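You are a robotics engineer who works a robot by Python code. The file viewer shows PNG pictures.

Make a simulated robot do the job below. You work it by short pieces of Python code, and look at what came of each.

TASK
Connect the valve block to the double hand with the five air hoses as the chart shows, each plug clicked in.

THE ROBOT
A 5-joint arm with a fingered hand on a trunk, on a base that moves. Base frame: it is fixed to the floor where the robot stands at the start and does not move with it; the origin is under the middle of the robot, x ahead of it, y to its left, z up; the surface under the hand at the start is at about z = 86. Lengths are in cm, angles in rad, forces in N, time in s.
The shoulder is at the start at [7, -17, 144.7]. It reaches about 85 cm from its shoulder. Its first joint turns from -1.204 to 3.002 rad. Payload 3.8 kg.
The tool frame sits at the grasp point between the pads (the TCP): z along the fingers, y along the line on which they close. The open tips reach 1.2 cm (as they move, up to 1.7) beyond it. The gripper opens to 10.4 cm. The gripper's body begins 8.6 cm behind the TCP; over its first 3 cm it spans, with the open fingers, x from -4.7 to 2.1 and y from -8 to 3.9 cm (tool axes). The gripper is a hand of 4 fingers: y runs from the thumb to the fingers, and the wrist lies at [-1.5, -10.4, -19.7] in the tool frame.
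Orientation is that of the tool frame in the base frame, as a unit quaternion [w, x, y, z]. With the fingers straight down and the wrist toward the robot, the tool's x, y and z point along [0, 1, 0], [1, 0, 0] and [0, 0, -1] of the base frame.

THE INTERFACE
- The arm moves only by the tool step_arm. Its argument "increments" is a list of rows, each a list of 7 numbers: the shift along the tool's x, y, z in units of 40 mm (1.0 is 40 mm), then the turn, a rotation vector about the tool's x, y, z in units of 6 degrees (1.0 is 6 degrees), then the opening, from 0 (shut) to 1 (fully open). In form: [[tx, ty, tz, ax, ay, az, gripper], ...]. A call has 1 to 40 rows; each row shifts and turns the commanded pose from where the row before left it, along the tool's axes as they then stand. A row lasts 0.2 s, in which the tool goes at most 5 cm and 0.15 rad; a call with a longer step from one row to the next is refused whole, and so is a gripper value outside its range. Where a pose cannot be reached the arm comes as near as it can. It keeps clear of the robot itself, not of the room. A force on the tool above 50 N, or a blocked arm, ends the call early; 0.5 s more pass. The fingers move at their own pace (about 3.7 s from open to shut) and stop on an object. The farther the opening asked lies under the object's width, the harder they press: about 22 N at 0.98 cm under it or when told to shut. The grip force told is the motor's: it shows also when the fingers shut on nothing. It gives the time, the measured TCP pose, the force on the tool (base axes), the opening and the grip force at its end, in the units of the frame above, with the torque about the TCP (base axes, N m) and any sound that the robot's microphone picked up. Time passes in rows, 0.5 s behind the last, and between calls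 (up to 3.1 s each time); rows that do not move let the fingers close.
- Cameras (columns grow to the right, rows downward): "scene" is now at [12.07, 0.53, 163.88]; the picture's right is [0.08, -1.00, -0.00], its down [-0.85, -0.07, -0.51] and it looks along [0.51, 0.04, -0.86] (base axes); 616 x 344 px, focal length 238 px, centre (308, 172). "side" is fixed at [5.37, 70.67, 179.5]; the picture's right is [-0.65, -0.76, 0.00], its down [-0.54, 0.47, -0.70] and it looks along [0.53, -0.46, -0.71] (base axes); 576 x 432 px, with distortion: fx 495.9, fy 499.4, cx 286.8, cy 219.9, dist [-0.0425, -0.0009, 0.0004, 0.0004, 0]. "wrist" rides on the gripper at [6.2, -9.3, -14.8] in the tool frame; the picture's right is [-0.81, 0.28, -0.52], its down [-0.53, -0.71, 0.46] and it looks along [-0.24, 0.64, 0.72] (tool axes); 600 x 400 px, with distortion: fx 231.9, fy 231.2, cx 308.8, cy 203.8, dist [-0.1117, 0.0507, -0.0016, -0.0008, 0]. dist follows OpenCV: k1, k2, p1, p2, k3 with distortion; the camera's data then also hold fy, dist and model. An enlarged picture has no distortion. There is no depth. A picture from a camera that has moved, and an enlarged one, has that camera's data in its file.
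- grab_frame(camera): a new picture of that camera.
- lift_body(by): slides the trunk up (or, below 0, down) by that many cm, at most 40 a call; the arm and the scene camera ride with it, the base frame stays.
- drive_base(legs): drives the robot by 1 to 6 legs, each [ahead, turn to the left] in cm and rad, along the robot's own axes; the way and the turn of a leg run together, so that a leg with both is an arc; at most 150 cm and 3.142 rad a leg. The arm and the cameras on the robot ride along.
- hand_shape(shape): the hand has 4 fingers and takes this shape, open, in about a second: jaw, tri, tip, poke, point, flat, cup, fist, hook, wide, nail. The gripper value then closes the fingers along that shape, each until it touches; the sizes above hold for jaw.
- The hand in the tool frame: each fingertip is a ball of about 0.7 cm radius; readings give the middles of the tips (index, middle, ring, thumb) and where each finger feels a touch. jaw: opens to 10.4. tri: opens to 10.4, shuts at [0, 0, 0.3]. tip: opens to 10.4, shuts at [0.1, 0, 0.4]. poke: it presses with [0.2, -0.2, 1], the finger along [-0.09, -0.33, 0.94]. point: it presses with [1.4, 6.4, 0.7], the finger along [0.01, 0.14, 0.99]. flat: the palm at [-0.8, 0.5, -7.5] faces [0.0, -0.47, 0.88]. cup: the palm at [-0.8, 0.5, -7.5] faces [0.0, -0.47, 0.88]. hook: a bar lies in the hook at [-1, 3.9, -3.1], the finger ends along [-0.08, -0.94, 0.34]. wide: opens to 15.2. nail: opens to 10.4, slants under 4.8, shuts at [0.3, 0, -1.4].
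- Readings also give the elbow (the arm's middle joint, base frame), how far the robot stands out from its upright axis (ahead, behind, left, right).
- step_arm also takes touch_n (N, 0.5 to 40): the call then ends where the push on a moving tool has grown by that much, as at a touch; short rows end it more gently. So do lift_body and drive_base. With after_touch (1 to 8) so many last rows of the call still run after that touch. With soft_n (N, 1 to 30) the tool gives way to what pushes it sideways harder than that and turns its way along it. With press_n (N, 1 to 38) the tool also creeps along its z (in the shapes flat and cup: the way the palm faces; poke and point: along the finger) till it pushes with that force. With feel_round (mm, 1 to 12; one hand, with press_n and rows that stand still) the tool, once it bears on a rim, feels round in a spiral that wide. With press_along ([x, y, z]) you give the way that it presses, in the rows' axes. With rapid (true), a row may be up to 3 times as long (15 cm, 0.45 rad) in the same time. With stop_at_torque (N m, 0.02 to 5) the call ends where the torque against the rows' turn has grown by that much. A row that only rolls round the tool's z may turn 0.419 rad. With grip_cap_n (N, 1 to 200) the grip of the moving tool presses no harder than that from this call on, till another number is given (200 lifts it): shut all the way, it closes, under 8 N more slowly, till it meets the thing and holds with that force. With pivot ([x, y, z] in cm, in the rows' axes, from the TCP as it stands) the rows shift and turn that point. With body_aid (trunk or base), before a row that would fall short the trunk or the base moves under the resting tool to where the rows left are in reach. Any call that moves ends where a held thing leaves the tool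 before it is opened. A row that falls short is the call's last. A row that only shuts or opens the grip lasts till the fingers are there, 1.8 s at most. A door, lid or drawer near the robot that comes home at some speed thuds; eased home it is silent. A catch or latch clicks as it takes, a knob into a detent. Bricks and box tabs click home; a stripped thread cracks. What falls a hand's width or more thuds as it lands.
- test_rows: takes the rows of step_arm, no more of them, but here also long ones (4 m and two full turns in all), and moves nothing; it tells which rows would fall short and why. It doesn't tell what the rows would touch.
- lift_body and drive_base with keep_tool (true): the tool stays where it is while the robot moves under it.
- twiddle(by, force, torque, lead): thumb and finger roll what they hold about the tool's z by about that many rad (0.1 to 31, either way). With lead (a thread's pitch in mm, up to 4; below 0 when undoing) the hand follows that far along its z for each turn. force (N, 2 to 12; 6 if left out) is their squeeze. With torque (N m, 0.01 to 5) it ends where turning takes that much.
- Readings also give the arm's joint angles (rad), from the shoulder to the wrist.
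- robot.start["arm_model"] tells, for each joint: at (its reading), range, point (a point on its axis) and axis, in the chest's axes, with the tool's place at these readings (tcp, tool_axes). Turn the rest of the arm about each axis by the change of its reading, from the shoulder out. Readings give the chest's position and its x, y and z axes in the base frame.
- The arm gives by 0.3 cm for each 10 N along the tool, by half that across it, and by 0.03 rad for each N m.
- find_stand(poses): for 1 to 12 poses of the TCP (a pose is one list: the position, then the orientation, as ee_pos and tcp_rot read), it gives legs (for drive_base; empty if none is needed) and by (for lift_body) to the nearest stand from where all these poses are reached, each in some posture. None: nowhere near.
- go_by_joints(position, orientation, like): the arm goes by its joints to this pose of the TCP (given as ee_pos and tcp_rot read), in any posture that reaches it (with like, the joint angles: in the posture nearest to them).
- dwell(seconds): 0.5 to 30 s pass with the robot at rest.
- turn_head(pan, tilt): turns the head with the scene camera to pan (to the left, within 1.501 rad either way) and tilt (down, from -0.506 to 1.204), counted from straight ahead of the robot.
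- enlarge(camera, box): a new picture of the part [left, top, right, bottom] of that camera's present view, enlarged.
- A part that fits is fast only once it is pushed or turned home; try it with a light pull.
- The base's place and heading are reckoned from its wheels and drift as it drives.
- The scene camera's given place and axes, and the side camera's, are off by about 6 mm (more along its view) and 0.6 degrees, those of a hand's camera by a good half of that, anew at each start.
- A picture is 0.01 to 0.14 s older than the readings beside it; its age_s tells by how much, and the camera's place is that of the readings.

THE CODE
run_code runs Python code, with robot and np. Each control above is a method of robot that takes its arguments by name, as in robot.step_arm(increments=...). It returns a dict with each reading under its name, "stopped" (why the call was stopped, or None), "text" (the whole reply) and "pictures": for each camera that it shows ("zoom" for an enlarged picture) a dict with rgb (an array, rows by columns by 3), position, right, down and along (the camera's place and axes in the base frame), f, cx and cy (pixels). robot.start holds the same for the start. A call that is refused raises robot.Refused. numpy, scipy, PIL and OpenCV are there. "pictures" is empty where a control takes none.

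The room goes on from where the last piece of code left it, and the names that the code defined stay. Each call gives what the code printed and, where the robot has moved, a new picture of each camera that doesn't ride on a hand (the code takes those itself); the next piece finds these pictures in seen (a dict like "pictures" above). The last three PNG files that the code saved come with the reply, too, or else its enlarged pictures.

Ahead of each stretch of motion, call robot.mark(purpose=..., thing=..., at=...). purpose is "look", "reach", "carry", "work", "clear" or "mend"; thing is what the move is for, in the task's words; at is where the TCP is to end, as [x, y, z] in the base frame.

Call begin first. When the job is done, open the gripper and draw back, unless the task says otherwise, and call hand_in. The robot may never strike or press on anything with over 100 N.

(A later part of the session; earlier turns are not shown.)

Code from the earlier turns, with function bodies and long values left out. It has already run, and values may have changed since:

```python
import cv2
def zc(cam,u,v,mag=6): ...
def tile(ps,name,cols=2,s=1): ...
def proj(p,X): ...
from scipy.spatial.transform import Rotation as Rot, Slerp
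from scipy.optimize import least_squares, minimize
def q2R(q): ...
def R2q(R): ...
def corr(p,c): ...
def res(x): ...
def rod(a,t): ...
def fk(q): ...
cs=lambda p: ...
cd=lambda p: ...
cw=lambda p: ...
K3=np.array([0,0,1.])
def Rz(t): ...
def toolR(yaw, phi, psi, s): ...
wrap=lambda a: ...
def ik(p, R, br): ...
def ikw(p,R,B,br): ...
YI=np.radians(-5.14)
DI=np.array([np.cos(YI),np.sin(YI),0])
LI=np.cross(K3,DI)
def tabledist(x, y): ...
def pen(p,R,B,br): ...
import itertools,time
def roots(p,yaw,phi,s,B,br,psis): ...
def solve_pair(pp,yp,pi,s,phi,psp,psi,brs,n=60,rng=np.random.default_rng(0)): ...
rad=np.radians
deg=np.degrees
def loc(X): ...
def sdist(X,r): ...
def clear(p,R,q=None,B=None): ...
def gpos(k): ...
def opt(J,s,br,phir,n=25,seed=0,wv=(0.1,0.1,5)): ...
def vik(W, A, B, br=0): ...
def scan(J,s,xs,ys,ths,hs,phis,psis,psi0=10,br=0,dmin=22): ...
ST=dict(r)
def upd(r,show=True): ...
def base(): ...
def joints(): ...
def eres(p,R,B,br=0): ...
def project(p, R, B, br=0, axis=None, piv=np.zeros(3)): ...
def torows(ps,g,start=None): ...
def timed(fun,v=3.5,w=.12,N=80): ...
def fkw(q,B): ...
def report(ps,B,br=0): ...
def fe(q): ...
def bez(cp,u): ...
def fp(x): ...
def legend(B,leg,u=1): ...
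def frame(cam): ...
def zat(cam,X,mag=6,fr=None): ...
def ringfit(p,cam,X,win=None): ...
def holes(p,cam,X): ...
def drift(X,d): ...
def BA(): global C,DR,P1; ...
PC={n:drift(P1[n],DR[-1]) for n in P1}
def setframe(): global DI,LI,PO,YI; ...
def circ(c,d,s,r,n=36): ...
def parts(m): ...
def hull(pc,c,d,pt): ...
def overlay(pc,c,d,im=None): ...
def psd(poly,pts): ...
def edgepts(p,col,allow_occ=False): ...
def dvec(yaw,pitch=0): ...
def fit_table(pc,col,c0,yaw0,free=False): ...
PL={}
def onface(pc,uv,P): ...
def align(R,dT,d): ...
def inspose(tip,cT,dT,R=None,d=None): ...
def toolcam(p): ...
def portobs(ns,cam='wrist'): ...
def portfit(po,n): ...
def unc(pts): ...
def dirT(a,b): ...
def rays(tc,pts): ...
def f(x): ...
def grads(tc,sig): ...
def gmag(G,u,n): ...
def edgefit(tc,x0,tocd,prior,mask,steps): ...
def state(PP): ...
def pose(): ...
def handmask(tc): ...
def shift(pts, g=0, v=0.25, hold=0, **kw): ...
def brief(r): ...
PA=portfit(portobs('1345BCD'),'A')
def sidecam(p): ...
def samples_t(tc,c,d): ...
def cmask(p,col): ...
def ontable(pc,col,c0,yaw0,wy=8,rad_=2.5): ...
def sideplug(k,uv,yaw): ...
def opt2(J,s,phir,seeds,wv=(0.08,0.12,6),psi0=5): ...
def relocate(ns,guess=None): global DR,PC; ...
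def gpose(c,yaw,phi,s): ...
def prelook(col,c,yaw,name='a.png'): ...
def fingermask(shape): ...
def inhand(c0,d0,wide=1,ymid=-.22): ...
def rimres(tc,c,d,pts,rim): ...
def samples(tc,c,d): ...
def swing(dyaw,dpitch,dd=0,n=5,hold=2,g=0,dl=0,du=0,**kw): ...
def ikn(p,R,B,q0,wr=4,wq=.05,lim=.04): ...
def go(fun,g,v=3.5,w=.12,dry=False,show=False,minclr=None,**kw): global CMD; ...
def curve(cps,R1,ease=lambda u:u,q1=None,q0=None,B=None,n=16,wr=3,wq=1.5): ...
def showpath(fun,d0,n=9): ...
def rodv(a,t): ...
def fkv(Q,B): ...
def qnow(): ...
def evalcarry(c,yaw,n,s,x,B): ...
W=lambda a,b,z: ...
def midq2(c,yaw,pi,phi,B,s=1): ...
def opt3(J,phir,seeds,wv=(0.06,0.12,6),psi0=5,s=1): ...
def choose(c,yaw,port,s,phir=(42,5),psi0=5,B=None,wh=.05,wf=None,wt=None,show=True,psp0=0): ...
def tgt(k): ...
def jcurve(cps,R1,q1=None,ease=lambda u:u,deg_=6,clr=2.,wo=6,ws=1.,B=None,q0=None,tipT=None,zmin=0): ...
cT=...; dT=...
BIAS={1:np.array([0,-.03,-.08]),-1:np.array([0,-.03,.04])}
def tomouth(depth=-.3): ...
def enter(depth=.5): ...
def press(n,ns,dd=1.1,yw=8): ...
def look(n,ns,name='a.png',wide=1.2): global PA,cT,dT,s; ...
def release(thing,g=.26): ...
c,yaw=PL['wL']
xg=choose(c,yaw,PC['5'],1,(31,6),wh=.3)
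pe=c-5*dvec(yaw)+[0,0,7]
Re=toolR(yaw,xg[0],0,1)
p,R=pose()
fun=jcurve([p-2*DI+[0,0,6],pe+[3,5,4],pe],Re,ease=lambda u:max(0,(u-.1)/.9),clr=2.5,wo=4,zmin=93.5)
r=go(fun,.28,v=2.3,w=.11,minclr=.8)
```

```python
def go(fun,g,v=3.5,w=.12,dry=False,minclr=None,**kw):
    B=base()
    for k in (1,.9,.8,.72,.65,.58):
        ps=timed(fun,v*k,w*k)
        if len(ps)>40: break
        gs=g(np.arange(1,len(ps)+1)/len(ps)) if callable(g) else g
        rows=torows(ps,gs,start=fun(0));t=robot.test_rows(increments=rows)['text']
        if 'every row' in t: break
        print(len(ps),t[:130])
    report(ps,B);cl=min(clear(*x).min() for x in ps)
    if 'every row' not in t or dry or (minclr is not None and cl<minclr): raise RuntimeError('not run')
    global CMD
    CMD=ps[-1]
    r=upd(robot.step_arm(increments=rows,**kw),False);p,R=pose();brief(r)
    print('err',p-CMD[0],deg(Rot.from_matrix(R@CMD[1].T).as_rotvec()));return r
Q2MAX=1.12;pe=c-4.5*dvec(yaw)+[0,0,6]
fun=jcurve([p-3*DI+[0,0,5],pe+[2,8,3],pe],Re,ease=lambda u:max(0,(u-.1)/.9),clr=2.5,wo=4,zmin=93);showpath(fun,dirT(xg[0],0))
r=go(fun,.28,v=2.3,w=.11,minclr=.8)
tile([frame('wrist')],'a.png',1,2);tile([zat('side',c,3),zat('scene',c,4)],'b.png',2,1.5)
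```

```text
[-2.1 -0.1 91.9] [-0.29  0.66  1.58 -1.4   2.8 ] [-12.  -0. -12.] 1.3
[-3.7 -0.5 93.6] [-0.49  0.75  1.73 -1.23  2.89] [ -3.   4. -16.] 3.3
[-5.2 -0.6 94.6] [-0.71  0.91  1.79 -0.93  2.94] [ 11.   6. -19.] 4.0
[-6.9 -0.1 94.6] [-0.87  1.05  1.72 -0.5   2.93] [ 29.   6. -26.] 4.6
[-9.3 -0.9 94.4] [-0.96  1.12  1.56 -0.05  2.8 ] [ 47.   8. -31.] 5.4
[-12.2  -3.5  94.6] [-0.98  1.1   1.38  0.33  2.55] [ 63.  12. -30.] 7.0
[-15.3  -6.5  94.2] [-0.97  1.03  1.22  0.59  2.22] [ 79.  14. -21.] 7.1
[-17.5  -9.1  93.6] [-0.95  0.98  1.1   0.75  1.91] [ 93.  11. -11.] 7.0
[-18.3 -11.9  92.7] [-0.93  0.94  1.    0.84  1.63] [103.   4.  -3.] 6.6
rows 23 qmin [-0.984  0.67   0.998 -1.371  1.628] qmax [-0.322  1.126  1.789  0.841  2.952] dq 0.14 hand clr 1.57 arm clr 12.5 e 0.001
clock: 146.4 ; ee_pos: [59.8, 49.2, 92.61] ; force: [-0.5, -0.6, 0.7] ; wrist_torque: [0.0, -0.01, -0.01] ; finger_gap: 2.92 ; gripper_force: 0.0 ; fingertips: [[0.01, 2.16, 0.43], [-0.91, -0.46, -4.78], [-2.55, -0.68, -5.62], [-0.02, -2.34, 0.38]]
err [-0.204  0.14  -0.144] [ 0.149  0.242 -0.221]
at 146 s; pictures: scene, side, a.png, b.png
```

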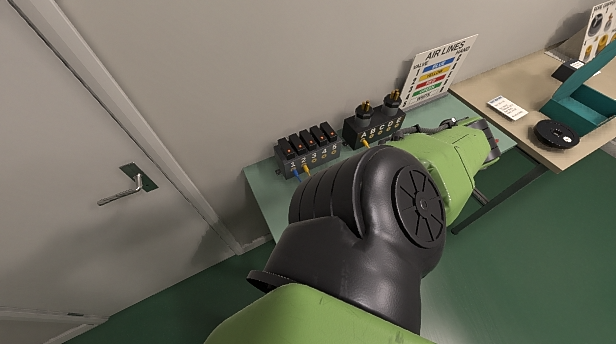

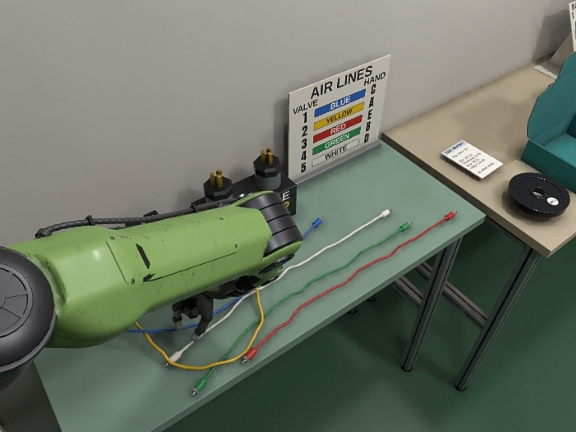

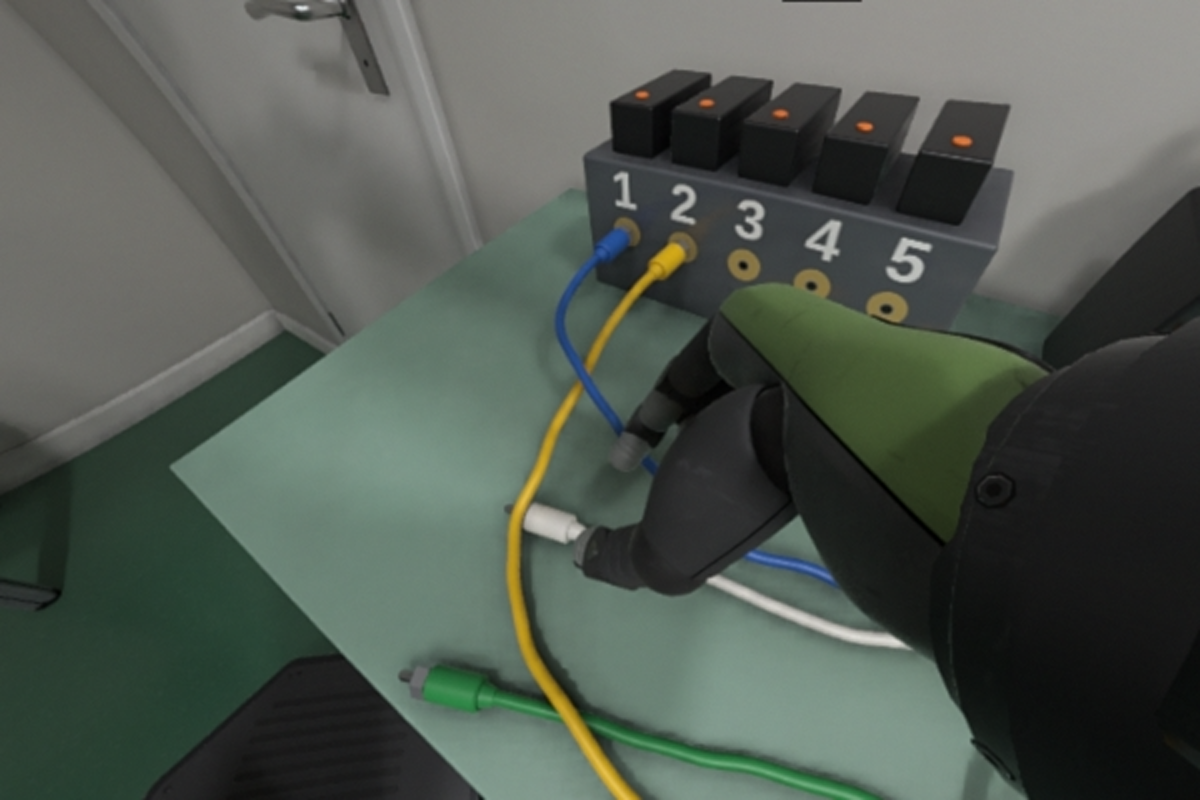

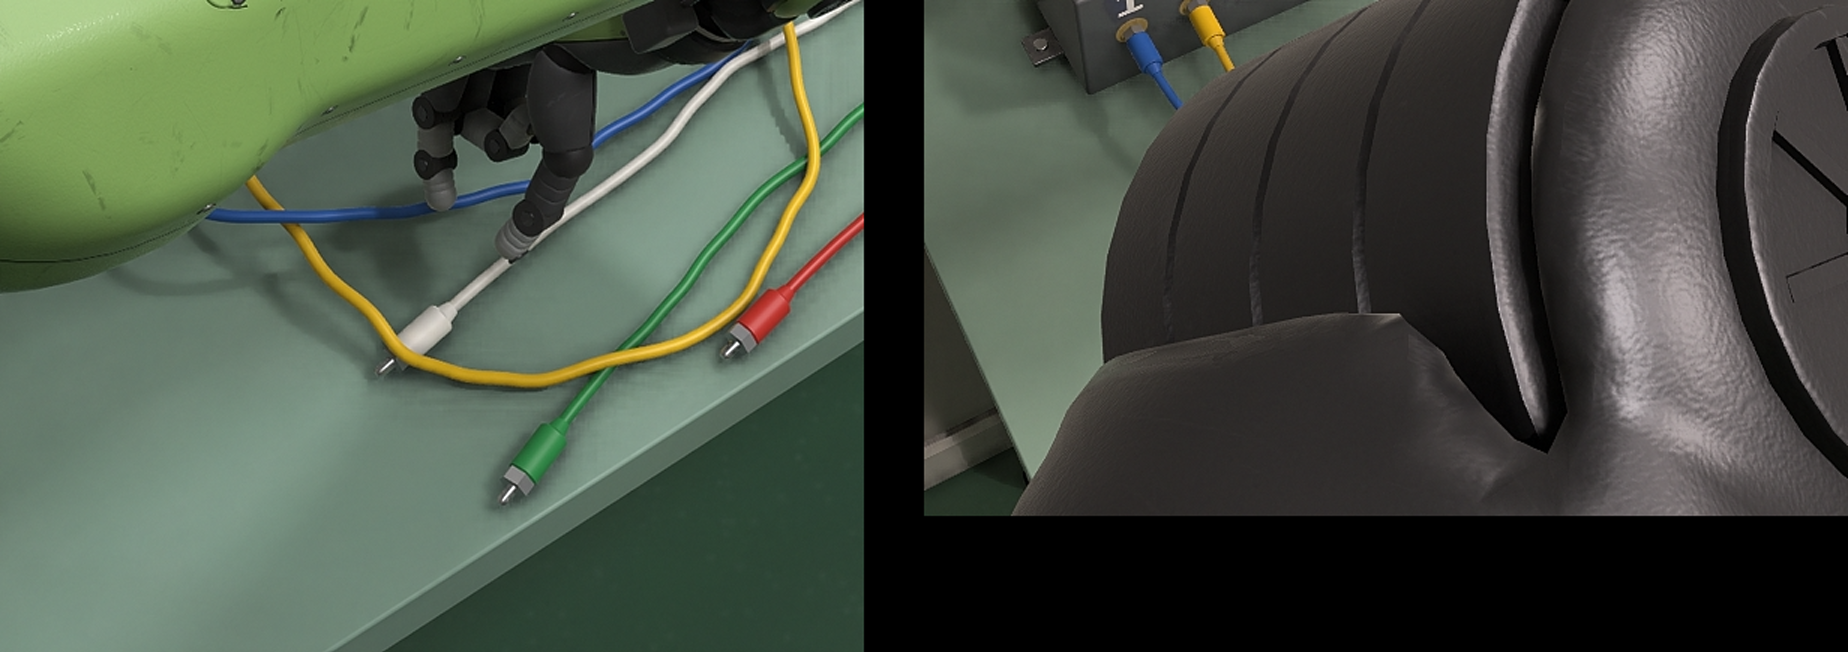

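```python
def wplug(k,wy=4):
    pw=cw(zat('wrist',PL[k][0]));c,yaw,im=ontable(pw,k[0],*PL[k],wy=wy);print('was',PL[k][0],deg(PL[k][1]).round(1));PL[k]=(c,yaw);return im
ims=[sideplug('wL',(177,355),99),wplug('wL'),sideplug('gL',(202,384),110),wplug('gL')];tile(ims,'b.png',4,.8)
def bestphi(c,yaw,s,lo,hi):
    def e(a):
        try: return abs(gpose(c,yaw,rad(a),s)[1][2,1])
        except ValueError: return 9
    a=min(np.arange(lo,hi+.01,.5),key=e);print('phi',a,'roll %.1f'%deg(e(a)));return rad(a)
c,yaw=PL['wL'];phi=bestphi(c,yaw,1,24,38);xg=choose(c,yaw,PC['5'],1,(31,6),wh=30)
```

```text
w [59.339 53.602 86.7  ] yaw 99.2 cost 1.41 n 103
w [59.544 53.496 86.7  ] yaw 98.9 cost 0.91 n 127
was [59.339 53.602 86.7  ] 99.2
g [50.866 52.889 86.7  ] yaw 108.0 cost 1.99 n 111
g [51.032 52.706 86.7  ] yaw 108.1 cost 0.41 n 120
was [50.866 52.889 86.7  ] 108.0
phi 27.5 roll 0.0
cost 0.5 phi,psp,psi,psi2 [28.3 -0.3 -3.9 -6. ] dh,df,dt [-0.  0.  0.]
    [-0.845  0.794  1.122  0.544  1.451] 0.0002    [-0.363  0.812  1.237 -1.256  2.725] 0.0  mid 0.83
at 146 s; pictures: b.png
```

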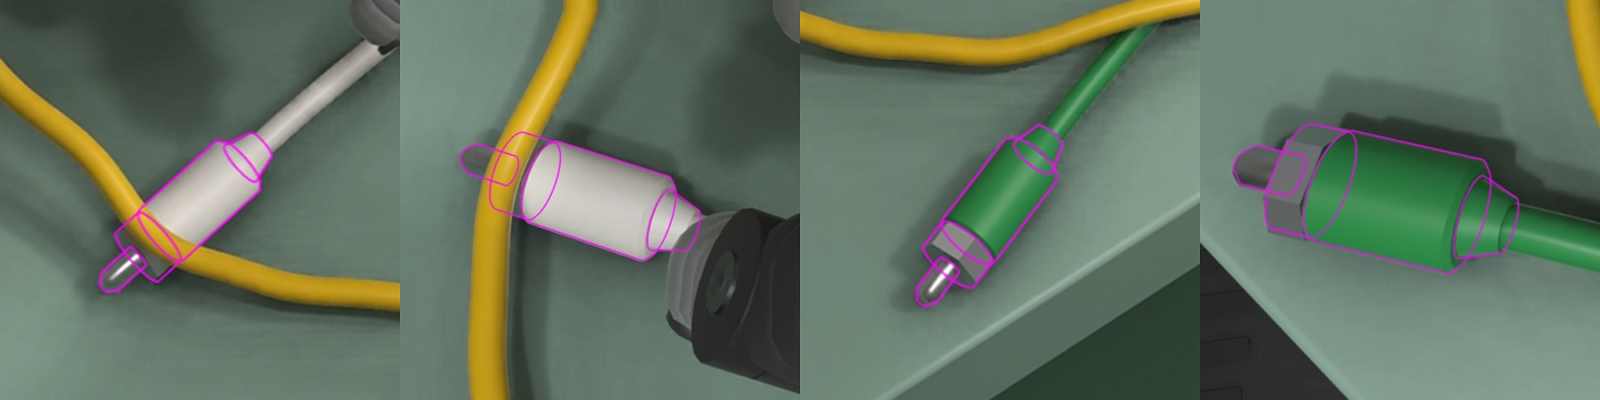

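```python
def descend(c,yaw,phi,s,g=.28,back=1.):
    pg,Rg=gpose(c-[0,0,.15],yaw,phi,s);d=dvec(yaw)
    r=go(curve([pg+[0,0,3]-back*1.5*d,pg+[0,0,1.2]-back*.15*d,pg],Rg,ease=lambda u:min(1,u*1.5),wq=.1),g,v=.5,touch_n=2.2)
    return r
r=descend(c-[.06,0,0],yaw,phi,1);c2,y2=prelook('w',c,yaw)
```

```text
rows 17 qmin [-0.929  0.793  1.008  0.533  1.442] qmax [-0.842  0.937  1.14   0.828  1.626] dq 0.02 hand clr 0.75 arm clr 11.5 e 0.001
clock: 150.3 ; ee_pos: [59.46, 53.26, 87.33] ; force: [0.2, 0.0, 2.1] ; wrist_torque: [-0.03, 0.07, -0.03] ; finger_gap: 2.97 ; gripper_force: 0.0 ; fingertips: [[0.01, 2.16, 0.43], [-0.91, -0.46, -4.78], [-2.55, -0.68, -5.62], [-0.02, -2.34, 0.38]] ; touch: [-, -, -, [-0.57, -2.45, 1.16]] ; stopped in row 17: the force on the tool changed by as much as was asked; the commanded pose now lies on the row's line, as far along as the tool got
err [-0.194 -0.206  0.526] [0.355 0.439 0.509]
plug [59.497 53.39  87.012] yaw 98.0 tool [0.076 0.074 0.42 ] dyaw 1.3 axial -0.07 lat -0.22 up 0.07 cost 0.45
at 151 s; pictures: scene, side, a.png
```

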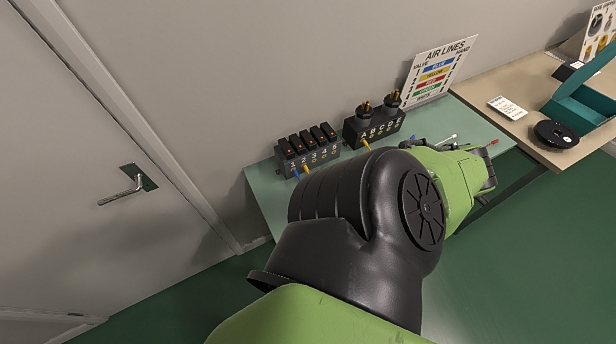

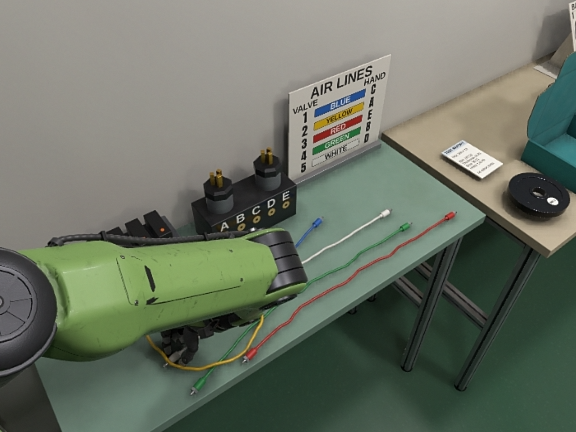

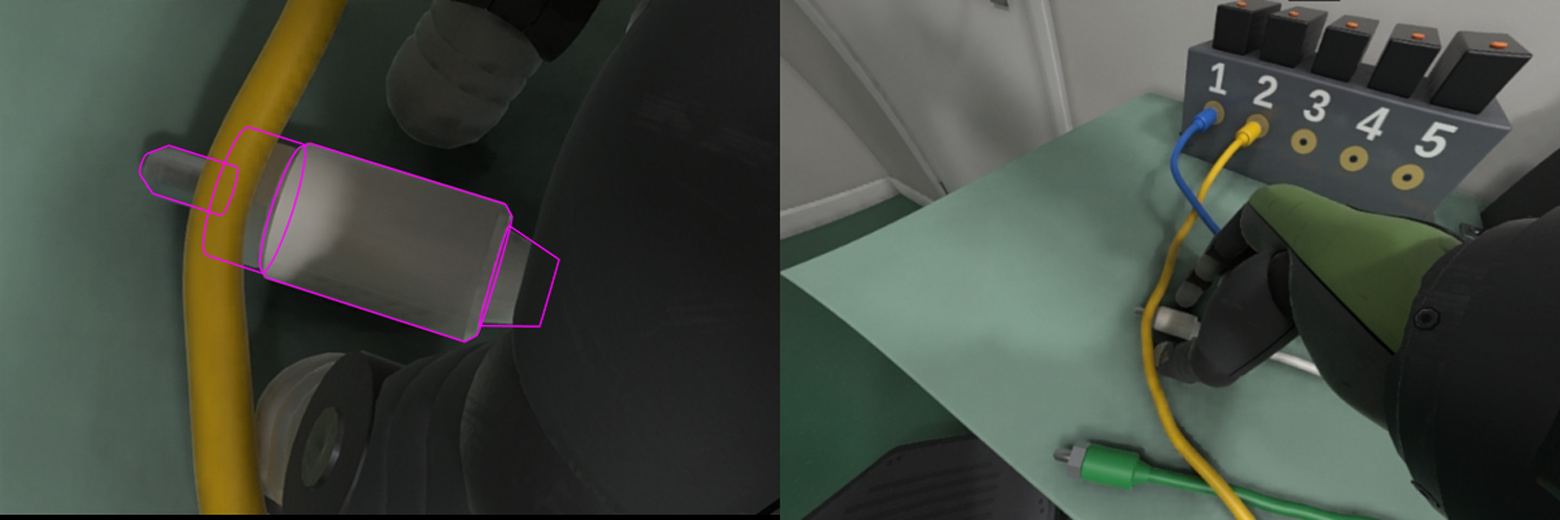

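```python
def shut(s,lat=0.,ax=0.):
    global cT,dT
    p,R=pose();up=.1 if (ST['force'][2]>1.2 and 'touch' in ST['text']) else 0
    d0=dirT(phi if s>0 else np.pi-phi,0);u_=(R.T@[0,0,up]+[0,lat,0]+ax*d0)/4
    r=upd(robot.step_arm(increments=[[*map(float,u_),0,0,0,0]]+[[0,0,0,0,0,0,0]]*2),False);brief(r)
    cT,dT,im=inhand(np.array([-.1,-.2,.45]) if s>0 else np.array([.3,-.2,.3]),d0,1.3);tile([im,zc('wrist',305,250,3)],'a.png',2)
    return r['gripper_force']>5 and .65<r['finger_gap']<1.5
print(shut(1,lat=.2,ax=.1))
```

```text
clock: 151.7 ; ee_pos: [59.91, 53.11, 87.43] ; force: [0.7, 0.6, 0.8] ; mean force: [-0.18, -0.07, 0.5] ; wrist_torque: [-0.01, 0.0, -0.03] ; finger_gap: 0.76 ; gripper_force: 19.1 ; fingertips: [[0.09, 1.08, 0.45], [-0.91, -0.46, -4.78], [-2.55, -0.68, -5.62], [0.04, -1.51, 0.26]] ; touch: [[0.04, 0.59, 0.53], -, -, [-0.07, -0.8, 0.36]]
inhand c [ 0.024 -0.224  0.432] phi 25.2 yaw -1.8 tip [ 2.539 -0.31   1.615] axial 0.01 off [ 0.065  0.004 -0.137] cost 0.46 n 60
True
at 152 s; pictures: scene, side, a.png
```

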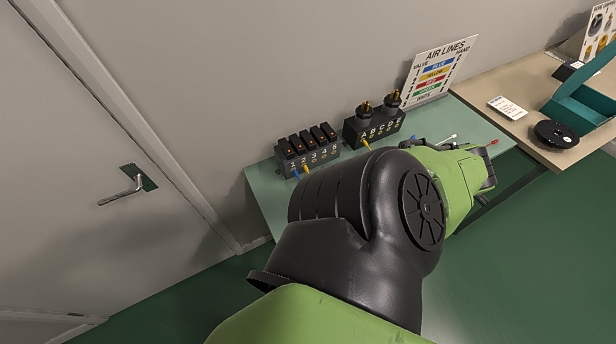

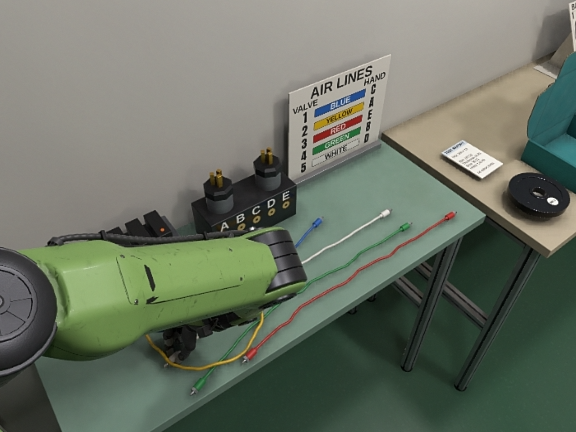

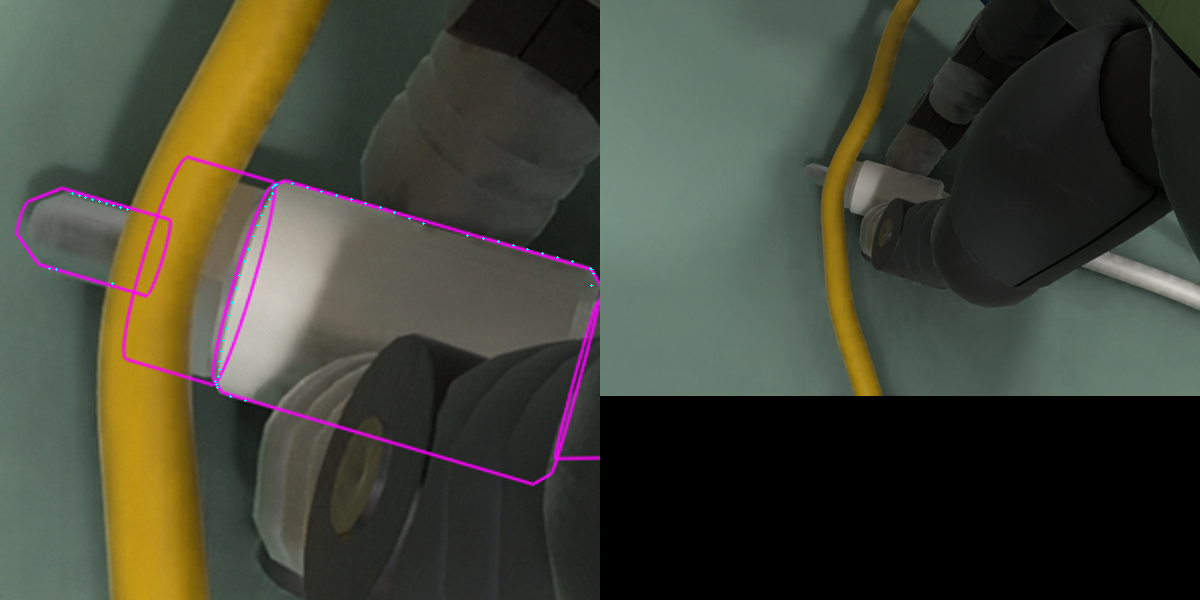

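```python
robot.mark(purpose='carry',thing='white air hose, left plug, to valve port 5',at=(PC['5']-3.5*DI).round(1).tolist())
p,R=pose();d=dvec(yaw)
r=go(curve([p-2.3*d+[0,0,.5],p-3.2*d+[0,0,1.5],p-3.5*d+[1,0,5.5]],R,wq=.1),0,v=1)
cT,dT,im=inhand(cT,dT);tile([im,frame('wrist')],'a.png',2,1.3)
```

```text
rows 10 qmin [-0.946  0.811  1.054  0.55   1.461] qmax [-0.851  0.985  1.118  0.755  1.635] dq 0.03 hand clr 1.29 arm clr 12.0 e 0.001
clock: 154.4 ; ee_pos: [61.3, 49.8, 92.71] ; force: [0.3, 0.1, -0.9] ; wrist_torque: [0.01, 0.01, -0.04] ; finger_gap: 0.6 ; gripper_force: 21.9 ; fingertips: [[0.16, 0.92, 0.44], [-0.81, -0.23, -5.69], [-2.56, -0.47, -6.5], [-0.12, -1.33, 0.24]] ; touch: [[0.12, 0.55, 0.53], -, -, [-0.08, -0.77, 0.5]]
err [-0.08  -0.084 -0.061] [-0.009  0.261  0.025]
inhand c [-0.039 -0.219  0.56 ] phi 29.6 yaw -2.8 tip [ 2.376 -0.353  1.93 ] axial -0.01 off [ 0.145 -0.001 -0.256] cost 0.68 n 69
at 155 s; pictures: scene, side, a.png
```

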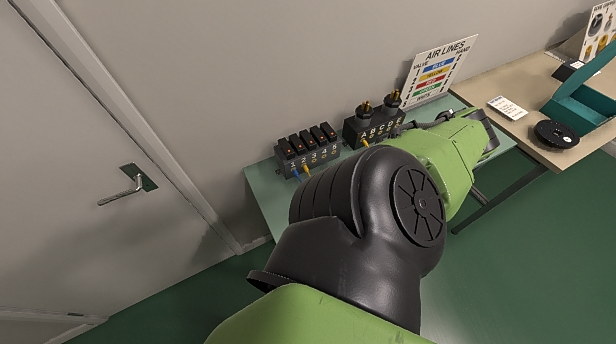

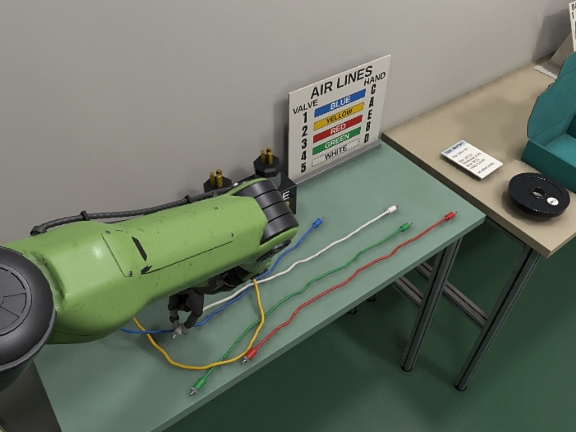

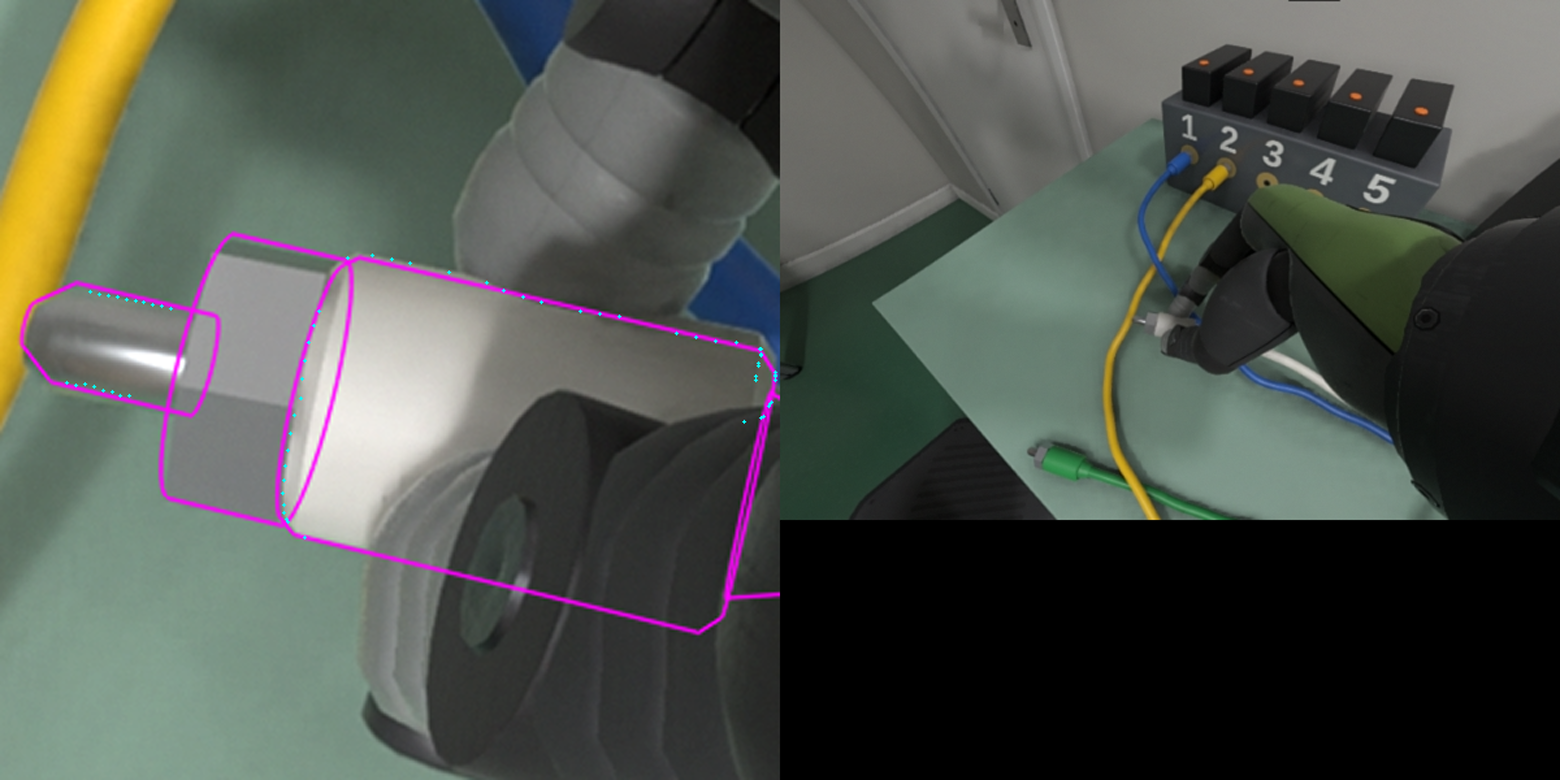

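```python
pa,Ra=inspose(PC['5']-1.3*DI+[0,-.1,.05],cT,dT,toolR(YI,phi,0,1));p,R=pose();Q2MAX=1.18
fun=jcurve([W(-10,-11,94.5),W(-6,-16,94),pa],Ra,clr=2.,wo=5,tipT=cT+2.7*dT,zmin=91.5);showpath(fun,dT,9)
print([loc(fun(u)[0]+fun(u)[1]@(cT+2.7*dT))[0].round(1).tolist() for u in np.linspace(0,1,9)])
```

```text
[-17.1 -11.2  92.7] [-0.95  0.98  1.06  0.75  1.64] [107.   3.  -4.] 6.7
[-14.6 -11.4  93.2] [-0.95  1.03  1.08  0.66  1.86] [ 97.   5. -10.] 6.8
[-12.  -12.   93.3] [-0.97  1.08  1.13  0.5   2.11] [ 85.   4. -16.] 6.6
[ -9.3 -12.8  93.3] [-1.    1.15  1.22  0.25  2.38] [ 70.  -0. -19.] 4.3
[ -7.2 -13.7  93. ] [-1.02  1.18  1.34 -0.06  2.61] [ 55.  -5. -17.] 3.0
[ -6.  -14.9  92.9] [-1.    1.16  1.45 -0.39  2.77] [ 39.  -6. -11.] 3.1
[ -5.6 -16.2  93. ] [-0.92  1.08  1.51 -0.71  2.85] [23. -5. -4.] 3.9
[ -5.3 -17.3  92.7] [-0.77  0.97  1.5  -0.97  2.86] [ 9. -2.  1.] 4.3
[ -4.3 -18.3  92. ] [-0.58  0.87  1.4  -1.17  2.85] [-5. -0.  4.] 3.7
[[-18.4, -8.6, 92.4], [-15.5, -8.5, 93.0], [-12.4, -9.0, 93.1], [-8.9, -9.9, 92.8], [-6.0, -11.1, 92.3], [-4.1, -12.7, 92.1], [-3.2, -14.6, 92.3], [-2.5, -16.4, 92.1], [-1.4, -18.1, 91.5]]
at 155 s; pictures: none, as the robot has not moved
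```

```python
r=go(fun,0,v=1.8,w=.1,minclr=1.5,grip_cap_n=12)
look('5','345BCDE')
```

```text
rows 23 qmin [-1.025  0.869  1.067 -1.172  1.675] qmax [-0.577  1.184  1.519  0.739  2.863] dq 0.11 hand clr 2.88 arm clr 11.6 e 0.001
clock: 160.0 ; ee_pos: [73.28, 41.92, 92.04] ; force: [0.2, 0.2, -0.4] ; wrist_torque: [-0.01, -0.01, 0.05] ; finger_gap: 0.62 ; gripper_force: 12.1 ; fingertips: [[0.14, 0.96, 0.49], [-0.81, -0.23, -5.69], [-2.56, -0.47, -6.5], [-0.12, -1.33, 0.24]] ; touch: [[0.01, 0.53, 0.5], -, -, [-0.09, -0.72, 0.5]]
err [-0.116  0.061  0.019] [0.043 0.204 0.23 ]
3 left -0.11 up 0.14 1.31 | 4 left -0.11 up 0.21 1.32 | 5 left -0.07 up 0.28 1.33 | B left 0.63 up 0.51 1.69 | C left 0.85 up 0.54 1.32 | 
portfit [ 0.018 -0.096  0.22   0.399  0.342] sd [0.007 0.006 0.017] cost 2.4
inhand c [-0.044 -0.217  0.482] phi 24.3 yaw -6.0 tip [ 2.476 -0.507  1.62 ] axial 0.06 off [ 0.093  0.003 -0.205] cost 0.83 n 59
PIN depth -1.49 left 0.24 up 0.14 | yaw 3.8 pitch 4.8 roll 3.9
at 160 s; pictures: scene, side, a.png
```

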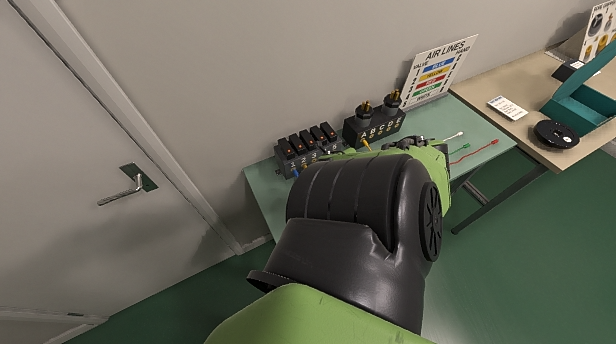

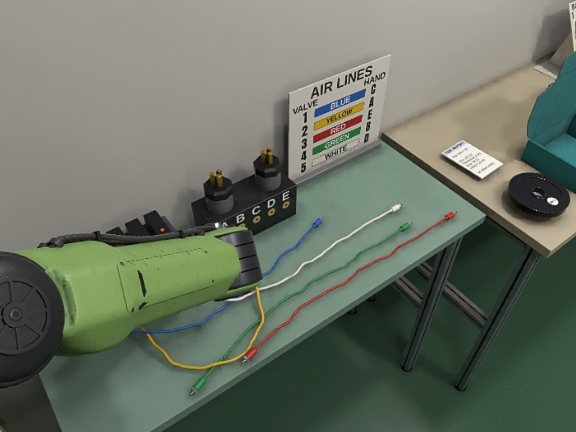

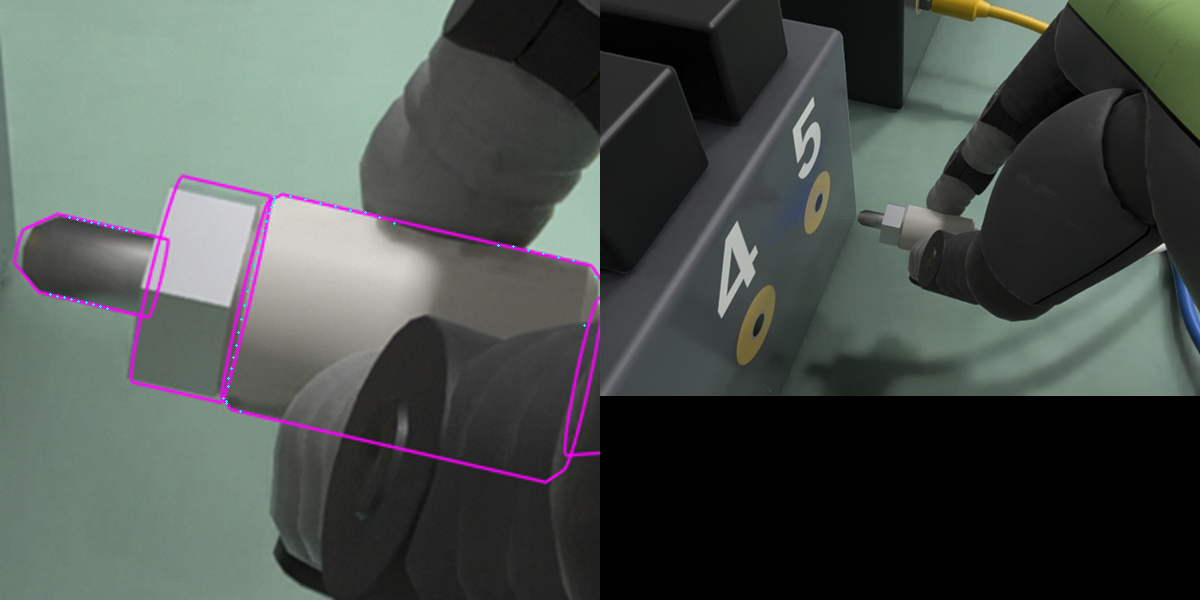

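```python
def hexfit(tc,c0,d0,ymid=-.22,pin=True,wide=1):
    m=fingermask(tc['rgb'].shape);mid=np.array([.1,ymid,.3]);o=tc['position']
    def S(x,vis=None):
        d=dirT(x[3],x[4]);c=x[:3]-1.3*d;v=o-c;a=v-(v@d)*d;a/=np.linalg.norm(a);b=np.cross(d,a);X=[];T=[]
        def add(P,t): P=np.atleast_2d(P);X.append(P);T.append(np.broadcast_to(t,P.shape))
        for sg in(1,-1):
            add(c+np.linspace(-.95,1.05,16)[:,None]*d+.746*(sg*b+.04*a),d)
            if pin: add(c+np.linspace(2.05,2.45,6)[:,None]*d+.255*sg*b,d)
        th=x[5]+np.arange(-3,4)*np.pi/3;V=.755*(np.cos(th)[:,None]*a+np.sin(th)[:,None]*b)
        if vis is None: vis=np.cos(th[:-1]+np.pi/6)>.15
        for i in range(7):
            if (i<6 and vis[i]) or (i>0 and vis[i-1]): add(c+V[i]+np.linspace(1.27,1.7,6)[:,None]*d,d)
            if i<6 and vis[i]:
                for s_ in(1.185,1.785): add(c+s_*d+V[i]+np.linspace(.12,.88,8)[:,None]*(V[i+1]-V[i]),V[i+1]-V[i])
        X=np.concatenate(X);T=np.concatenate(T);u=proj(tc,X);t=proj(tc,X+.01*T)-u;t/=np.linalg.norm(t,axis=1)[:,None]
        ok=~m[np.clip(u[:,1].astype(int),0,m.shape[0]-1),np.clip(u[:,0].astype(int),0,m.shape[1]-1)]
        return u,np.c_[t[:,1],-t[:,0]],ok,vis
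    G=grads(tc,1.6);rng=np.random.default_rng(1);steps=np.array([.12*wide,.02,.2*wide,.06*wide,.05*wide,.3])
    def sc(x): u,n,ok,_=S(x);return np.sqrt(gmag(G,u,n))[ok].sum()/(ok.sum()+10)
    best=None
    for rep in range(3):
        mu=np.r_[c0+1.3*d0,np.arctan2(d0[2],d0[0]),np.arcsin(d0[1]),(rep-1)*.35];cov=np.diag((steps*[1,1,1,1,1,.5])**2)
        for it in range(9):
            X=rng.multivariate_normal(mu,cov,250 if it<2 else 80);s_=np.array([sc(v) for v in X]);E=X[np.argsort(-s_)[:10]];cov=(E-mu).T@(E-mu)/20+np.cov(E.T)*.5+np.diag((steps*.02)**2);mu=E.mean(0)
        if best is None or s_.max()>best[0]: best=(s_.max(),E[0])
    x=best[1];G=grads(tc,.9)
    for w in(3.5,2.5,2):
        u,n,ok,vis=S(x);ts=np.linspace(-w,w,41);U=u[:,None]+ts[None,:,None]*n[:,None];g=gmag(G,U,np.broadcast_to(n[:,None],U.shape));j=g.argmax(1)
        ok&=(g.max(1)>.12)&(j>0)&(j<40);wt=np.maximum(0,g-.75*g.max(1)[:,None])*(abs(ts[None]-ts[j][:,None])<1.5);E=u+((wt*ts).sum(1)/(wt.sum(1)+1e-9))[:,None]*n
        def f(x):
            d=dirT(x[3],x[4]);e=mid-x[:3];e=e-(e@d)*d
            return np.r_[((S(x,vis)[0]-E)*n).sum(1)[ok]/.5,[e[1]/.03]*15]
        so=least_squares(f,x,loss='soft_l1');x=so.x
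    d=dirT(x[3],x[4]);return x[:3]-1.3*d,d,E[ok],so.cost/ok.sum()
_inh=inhand
def inhand(c0,d0,wide=1,ymid=-.22):
    if d0[0]<0: return _inh(c0,d0,wide,ymid)
    tc=toolcam(zc('wrist',305,250));c,d,E,cost=hexfit(tc,c0,d0,ymid,wide=wide);e=np.array([.1,ymid,.3])-c
    print('inhand c',c,'phi %.1f yaw %.1f'%(deg(np.arctan2(d[2],abs(d[0]))),deg(np.arcsin(d[1]))),'tip',c+2.78*d,'axial %.2f'%(e@d),'off',e-(e@d)*d,'cost %.2f n %d'%(cost,len(E)))
    im=cv2.resize(np.clip(tc['rgb'].astype(float)*1.2,0,255).astype('uint8')[40:340,70:370],None,fx=2,fy=2,interpolation=cv2.INTER_CUBIC)
    for u in E: cv2.circle(im,tuple(((u-[70,40])*2+.5).round().astype(int).tolist()),1,(0,255,255),-1)
    cv2.circle(im,tuple(((proj(tc,c+2.78*d)-[70,40])*2+.5).round().astype(int).tolist()),3,(255,0,255),-1)
    return c,d,im
t=time.time();cT,dT,im=inhand(cT,dT);s=state(PA);tile([im],'a.png',1,1.3);print(time.time()-t)
```

```text
inhand c [-0.013 -0.217  0.505] phi 25.9 yaw -5.1 tip [ 2.477 -0.467  1.716] axial 0.01 off [ 0.102 -0.002 -0.21 ] cost 0.37 n 73
PIN depth -1.44 left 0.19 up 0.06 | yaw 2.9 pitch 3.2 roll 3.9
1.9706168174743652
at 160 s; pictures: a.png
```

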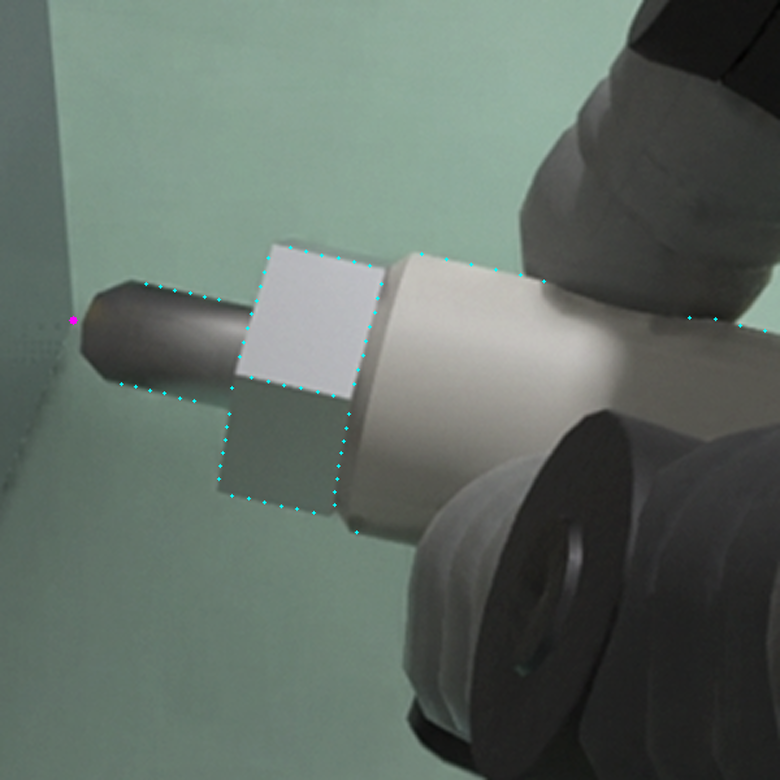

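```python
def tomouth(depth=-.3,pre=2.):
    sg=int(np.sign(dT[0]));b=BIAS[sg];p,R=pose();piv=cT+2.78*dT;B=base();t0=p+R@piv;d0=R@dT;D=Rz(rad(-pre*sg))@DI
    t1=PA+depth*DI+b[1]*LI+b[2]*K3;start=project(t0,R,B,axis=d0,piv=piv)
    n=int(max(3,np.linalg.norm(t1-t0)/.4,deg(np.arccos(min(1,d0@D)))/2));ps=[]
    for u in np.arange(1,n+1)/n:
        d=d0*(1-u)+D*u;d/=np.linalg.norm(d);ps.append(project(t0+(t1-t0)*u,align(R,dT,d),B,axis=d,piv=piv))
    report(ps,B);r=upd(robot.step_arm(increments=torows(ps,0,start=start),touch_n=5,grip_cap_n=200),False);brief(r)
robot.mark(purpose='work',thing='white air hose, plug into valve port 5',at=(PC['5']-1.8*DI).round(1).tolist())
tomouth(-.3);look('5','345BCD','b.png')
if np.hypot(s[1],s[2])<.4 and s[0]<-.1: r=enter();look('5','34BCD')
```

```text
rows 3 qmin [-0.532  0.827  1.323 -1.307  2.727] qmax [-0.436  0.854  1.383 -1.225  2.804] dq 0.05 hand clr 2.35 arm clr 8.7 e 0.0
clock: 161.3 ; ee_pos: [74.54, 41.68, 91.97] ; force: [-0.5, 0.0, -0.6] ; wrist_torque: [0.0, 0.02, -0.02] ; finger_gap: 0.43 ; gripper_force: 21.5 ; fingertips: [[0.12, 0.84, 0.41], [-0.81, -0.23, -5.69], [-2.56, -0.47, -6.5], [-0.11, -1.19, 0.26]] ; touch: [[-0.01, 0.59, 0.5], -, -, [-0.17, -0.69, 0.48]]
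3 left -0.13 up -0.16 1.3 | 
inhand c [ 0.033 -0.192  0.584] phi 24.9 yaw -4.8 tip [ 2.546 -0.423  1.751] axial -0.06 off [ 0.12  -0.    -0.259] cost 0.51 n 74
PIN depth -0.18 left -0.05 up -0.18 | yaw -2.0 pitch 1.1 roll 8.1
clock: 167.8 ; ee_pos: [74.56, 41.7, 91.99] ; force: [-0.2, -0.2, -0.3] ; wrist_torque: [0.0, -0.03, 0.0] ; finger_gap: 0.0 ; gripper_force: 3.3 ; fingertips: [[0.31, 0.31, 0.42], [-0.83, -0.36, -5.11], [-2.53, -0.55, -5.79], [-0.2, -0.77, 0.33]] ; stopped in row 1: the held thing left the tool; the commanded pose is now the measured one
3 left -0.11 up -0.12 1.31 | 
inhand c [-1.345 -0.005 -0.565] phi 56.2 yaw -8.0 tip [ 0.187 -0.393  1.722] axial 1.54 off [ 0.597 -0.    -0.4  ] cost 0.49 n 14
PIN depth -2.29 left 0.01 up -1.21 | yaw -2.1 pitch -30.1 roll 8.1
at 170 s; pictures: scene, side, b.png, a.png
```

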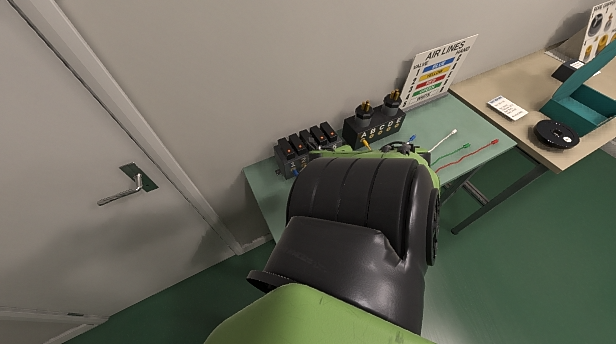

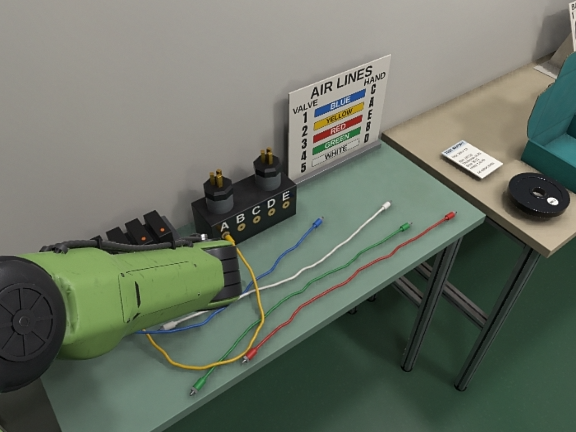

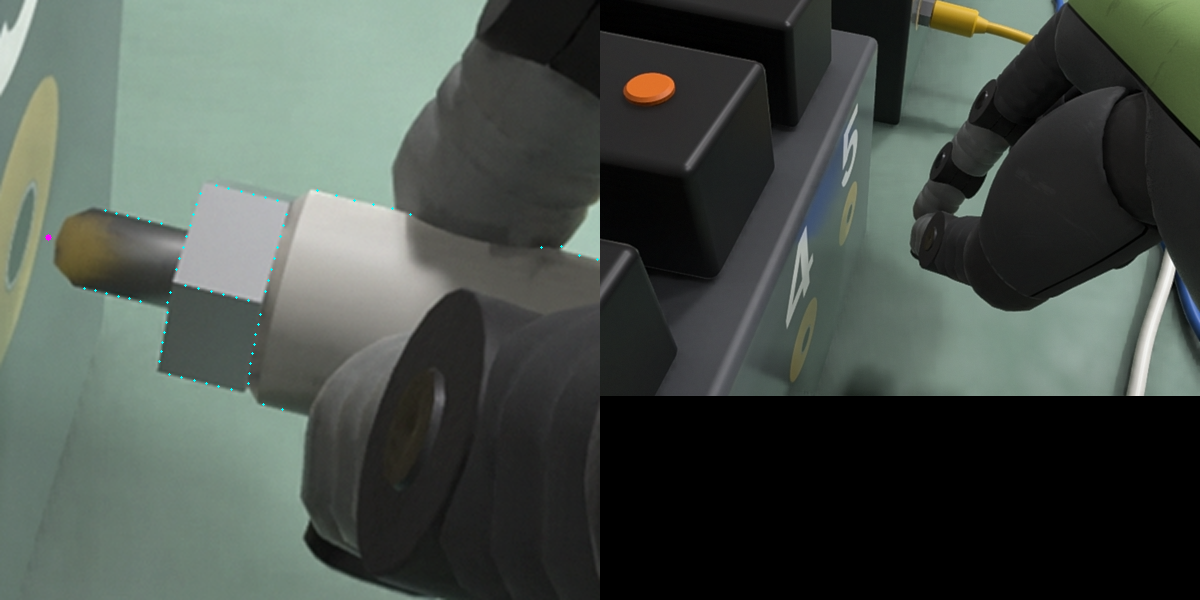

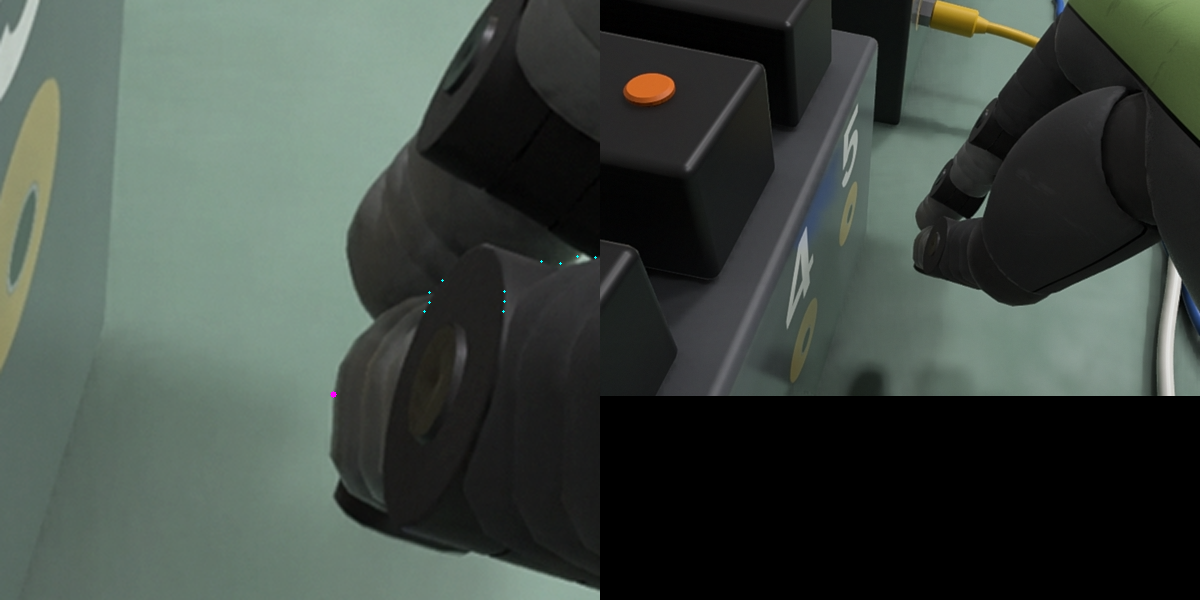

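```python
tile([zc('side',185,325,4),frame('wrist')],'a.png',2,1.5);tile([sideplug('wL',(171,325),78)],'b.png',1)
print(loc(PL['wL'][0]))
```

```text
w [66.586 50.434 86.7  ] yaw 80.1 cost 1.92 n 108
[[-11.911 -10.087  86.7  ]]
at 170 s; pictures: a.png, b.png
```

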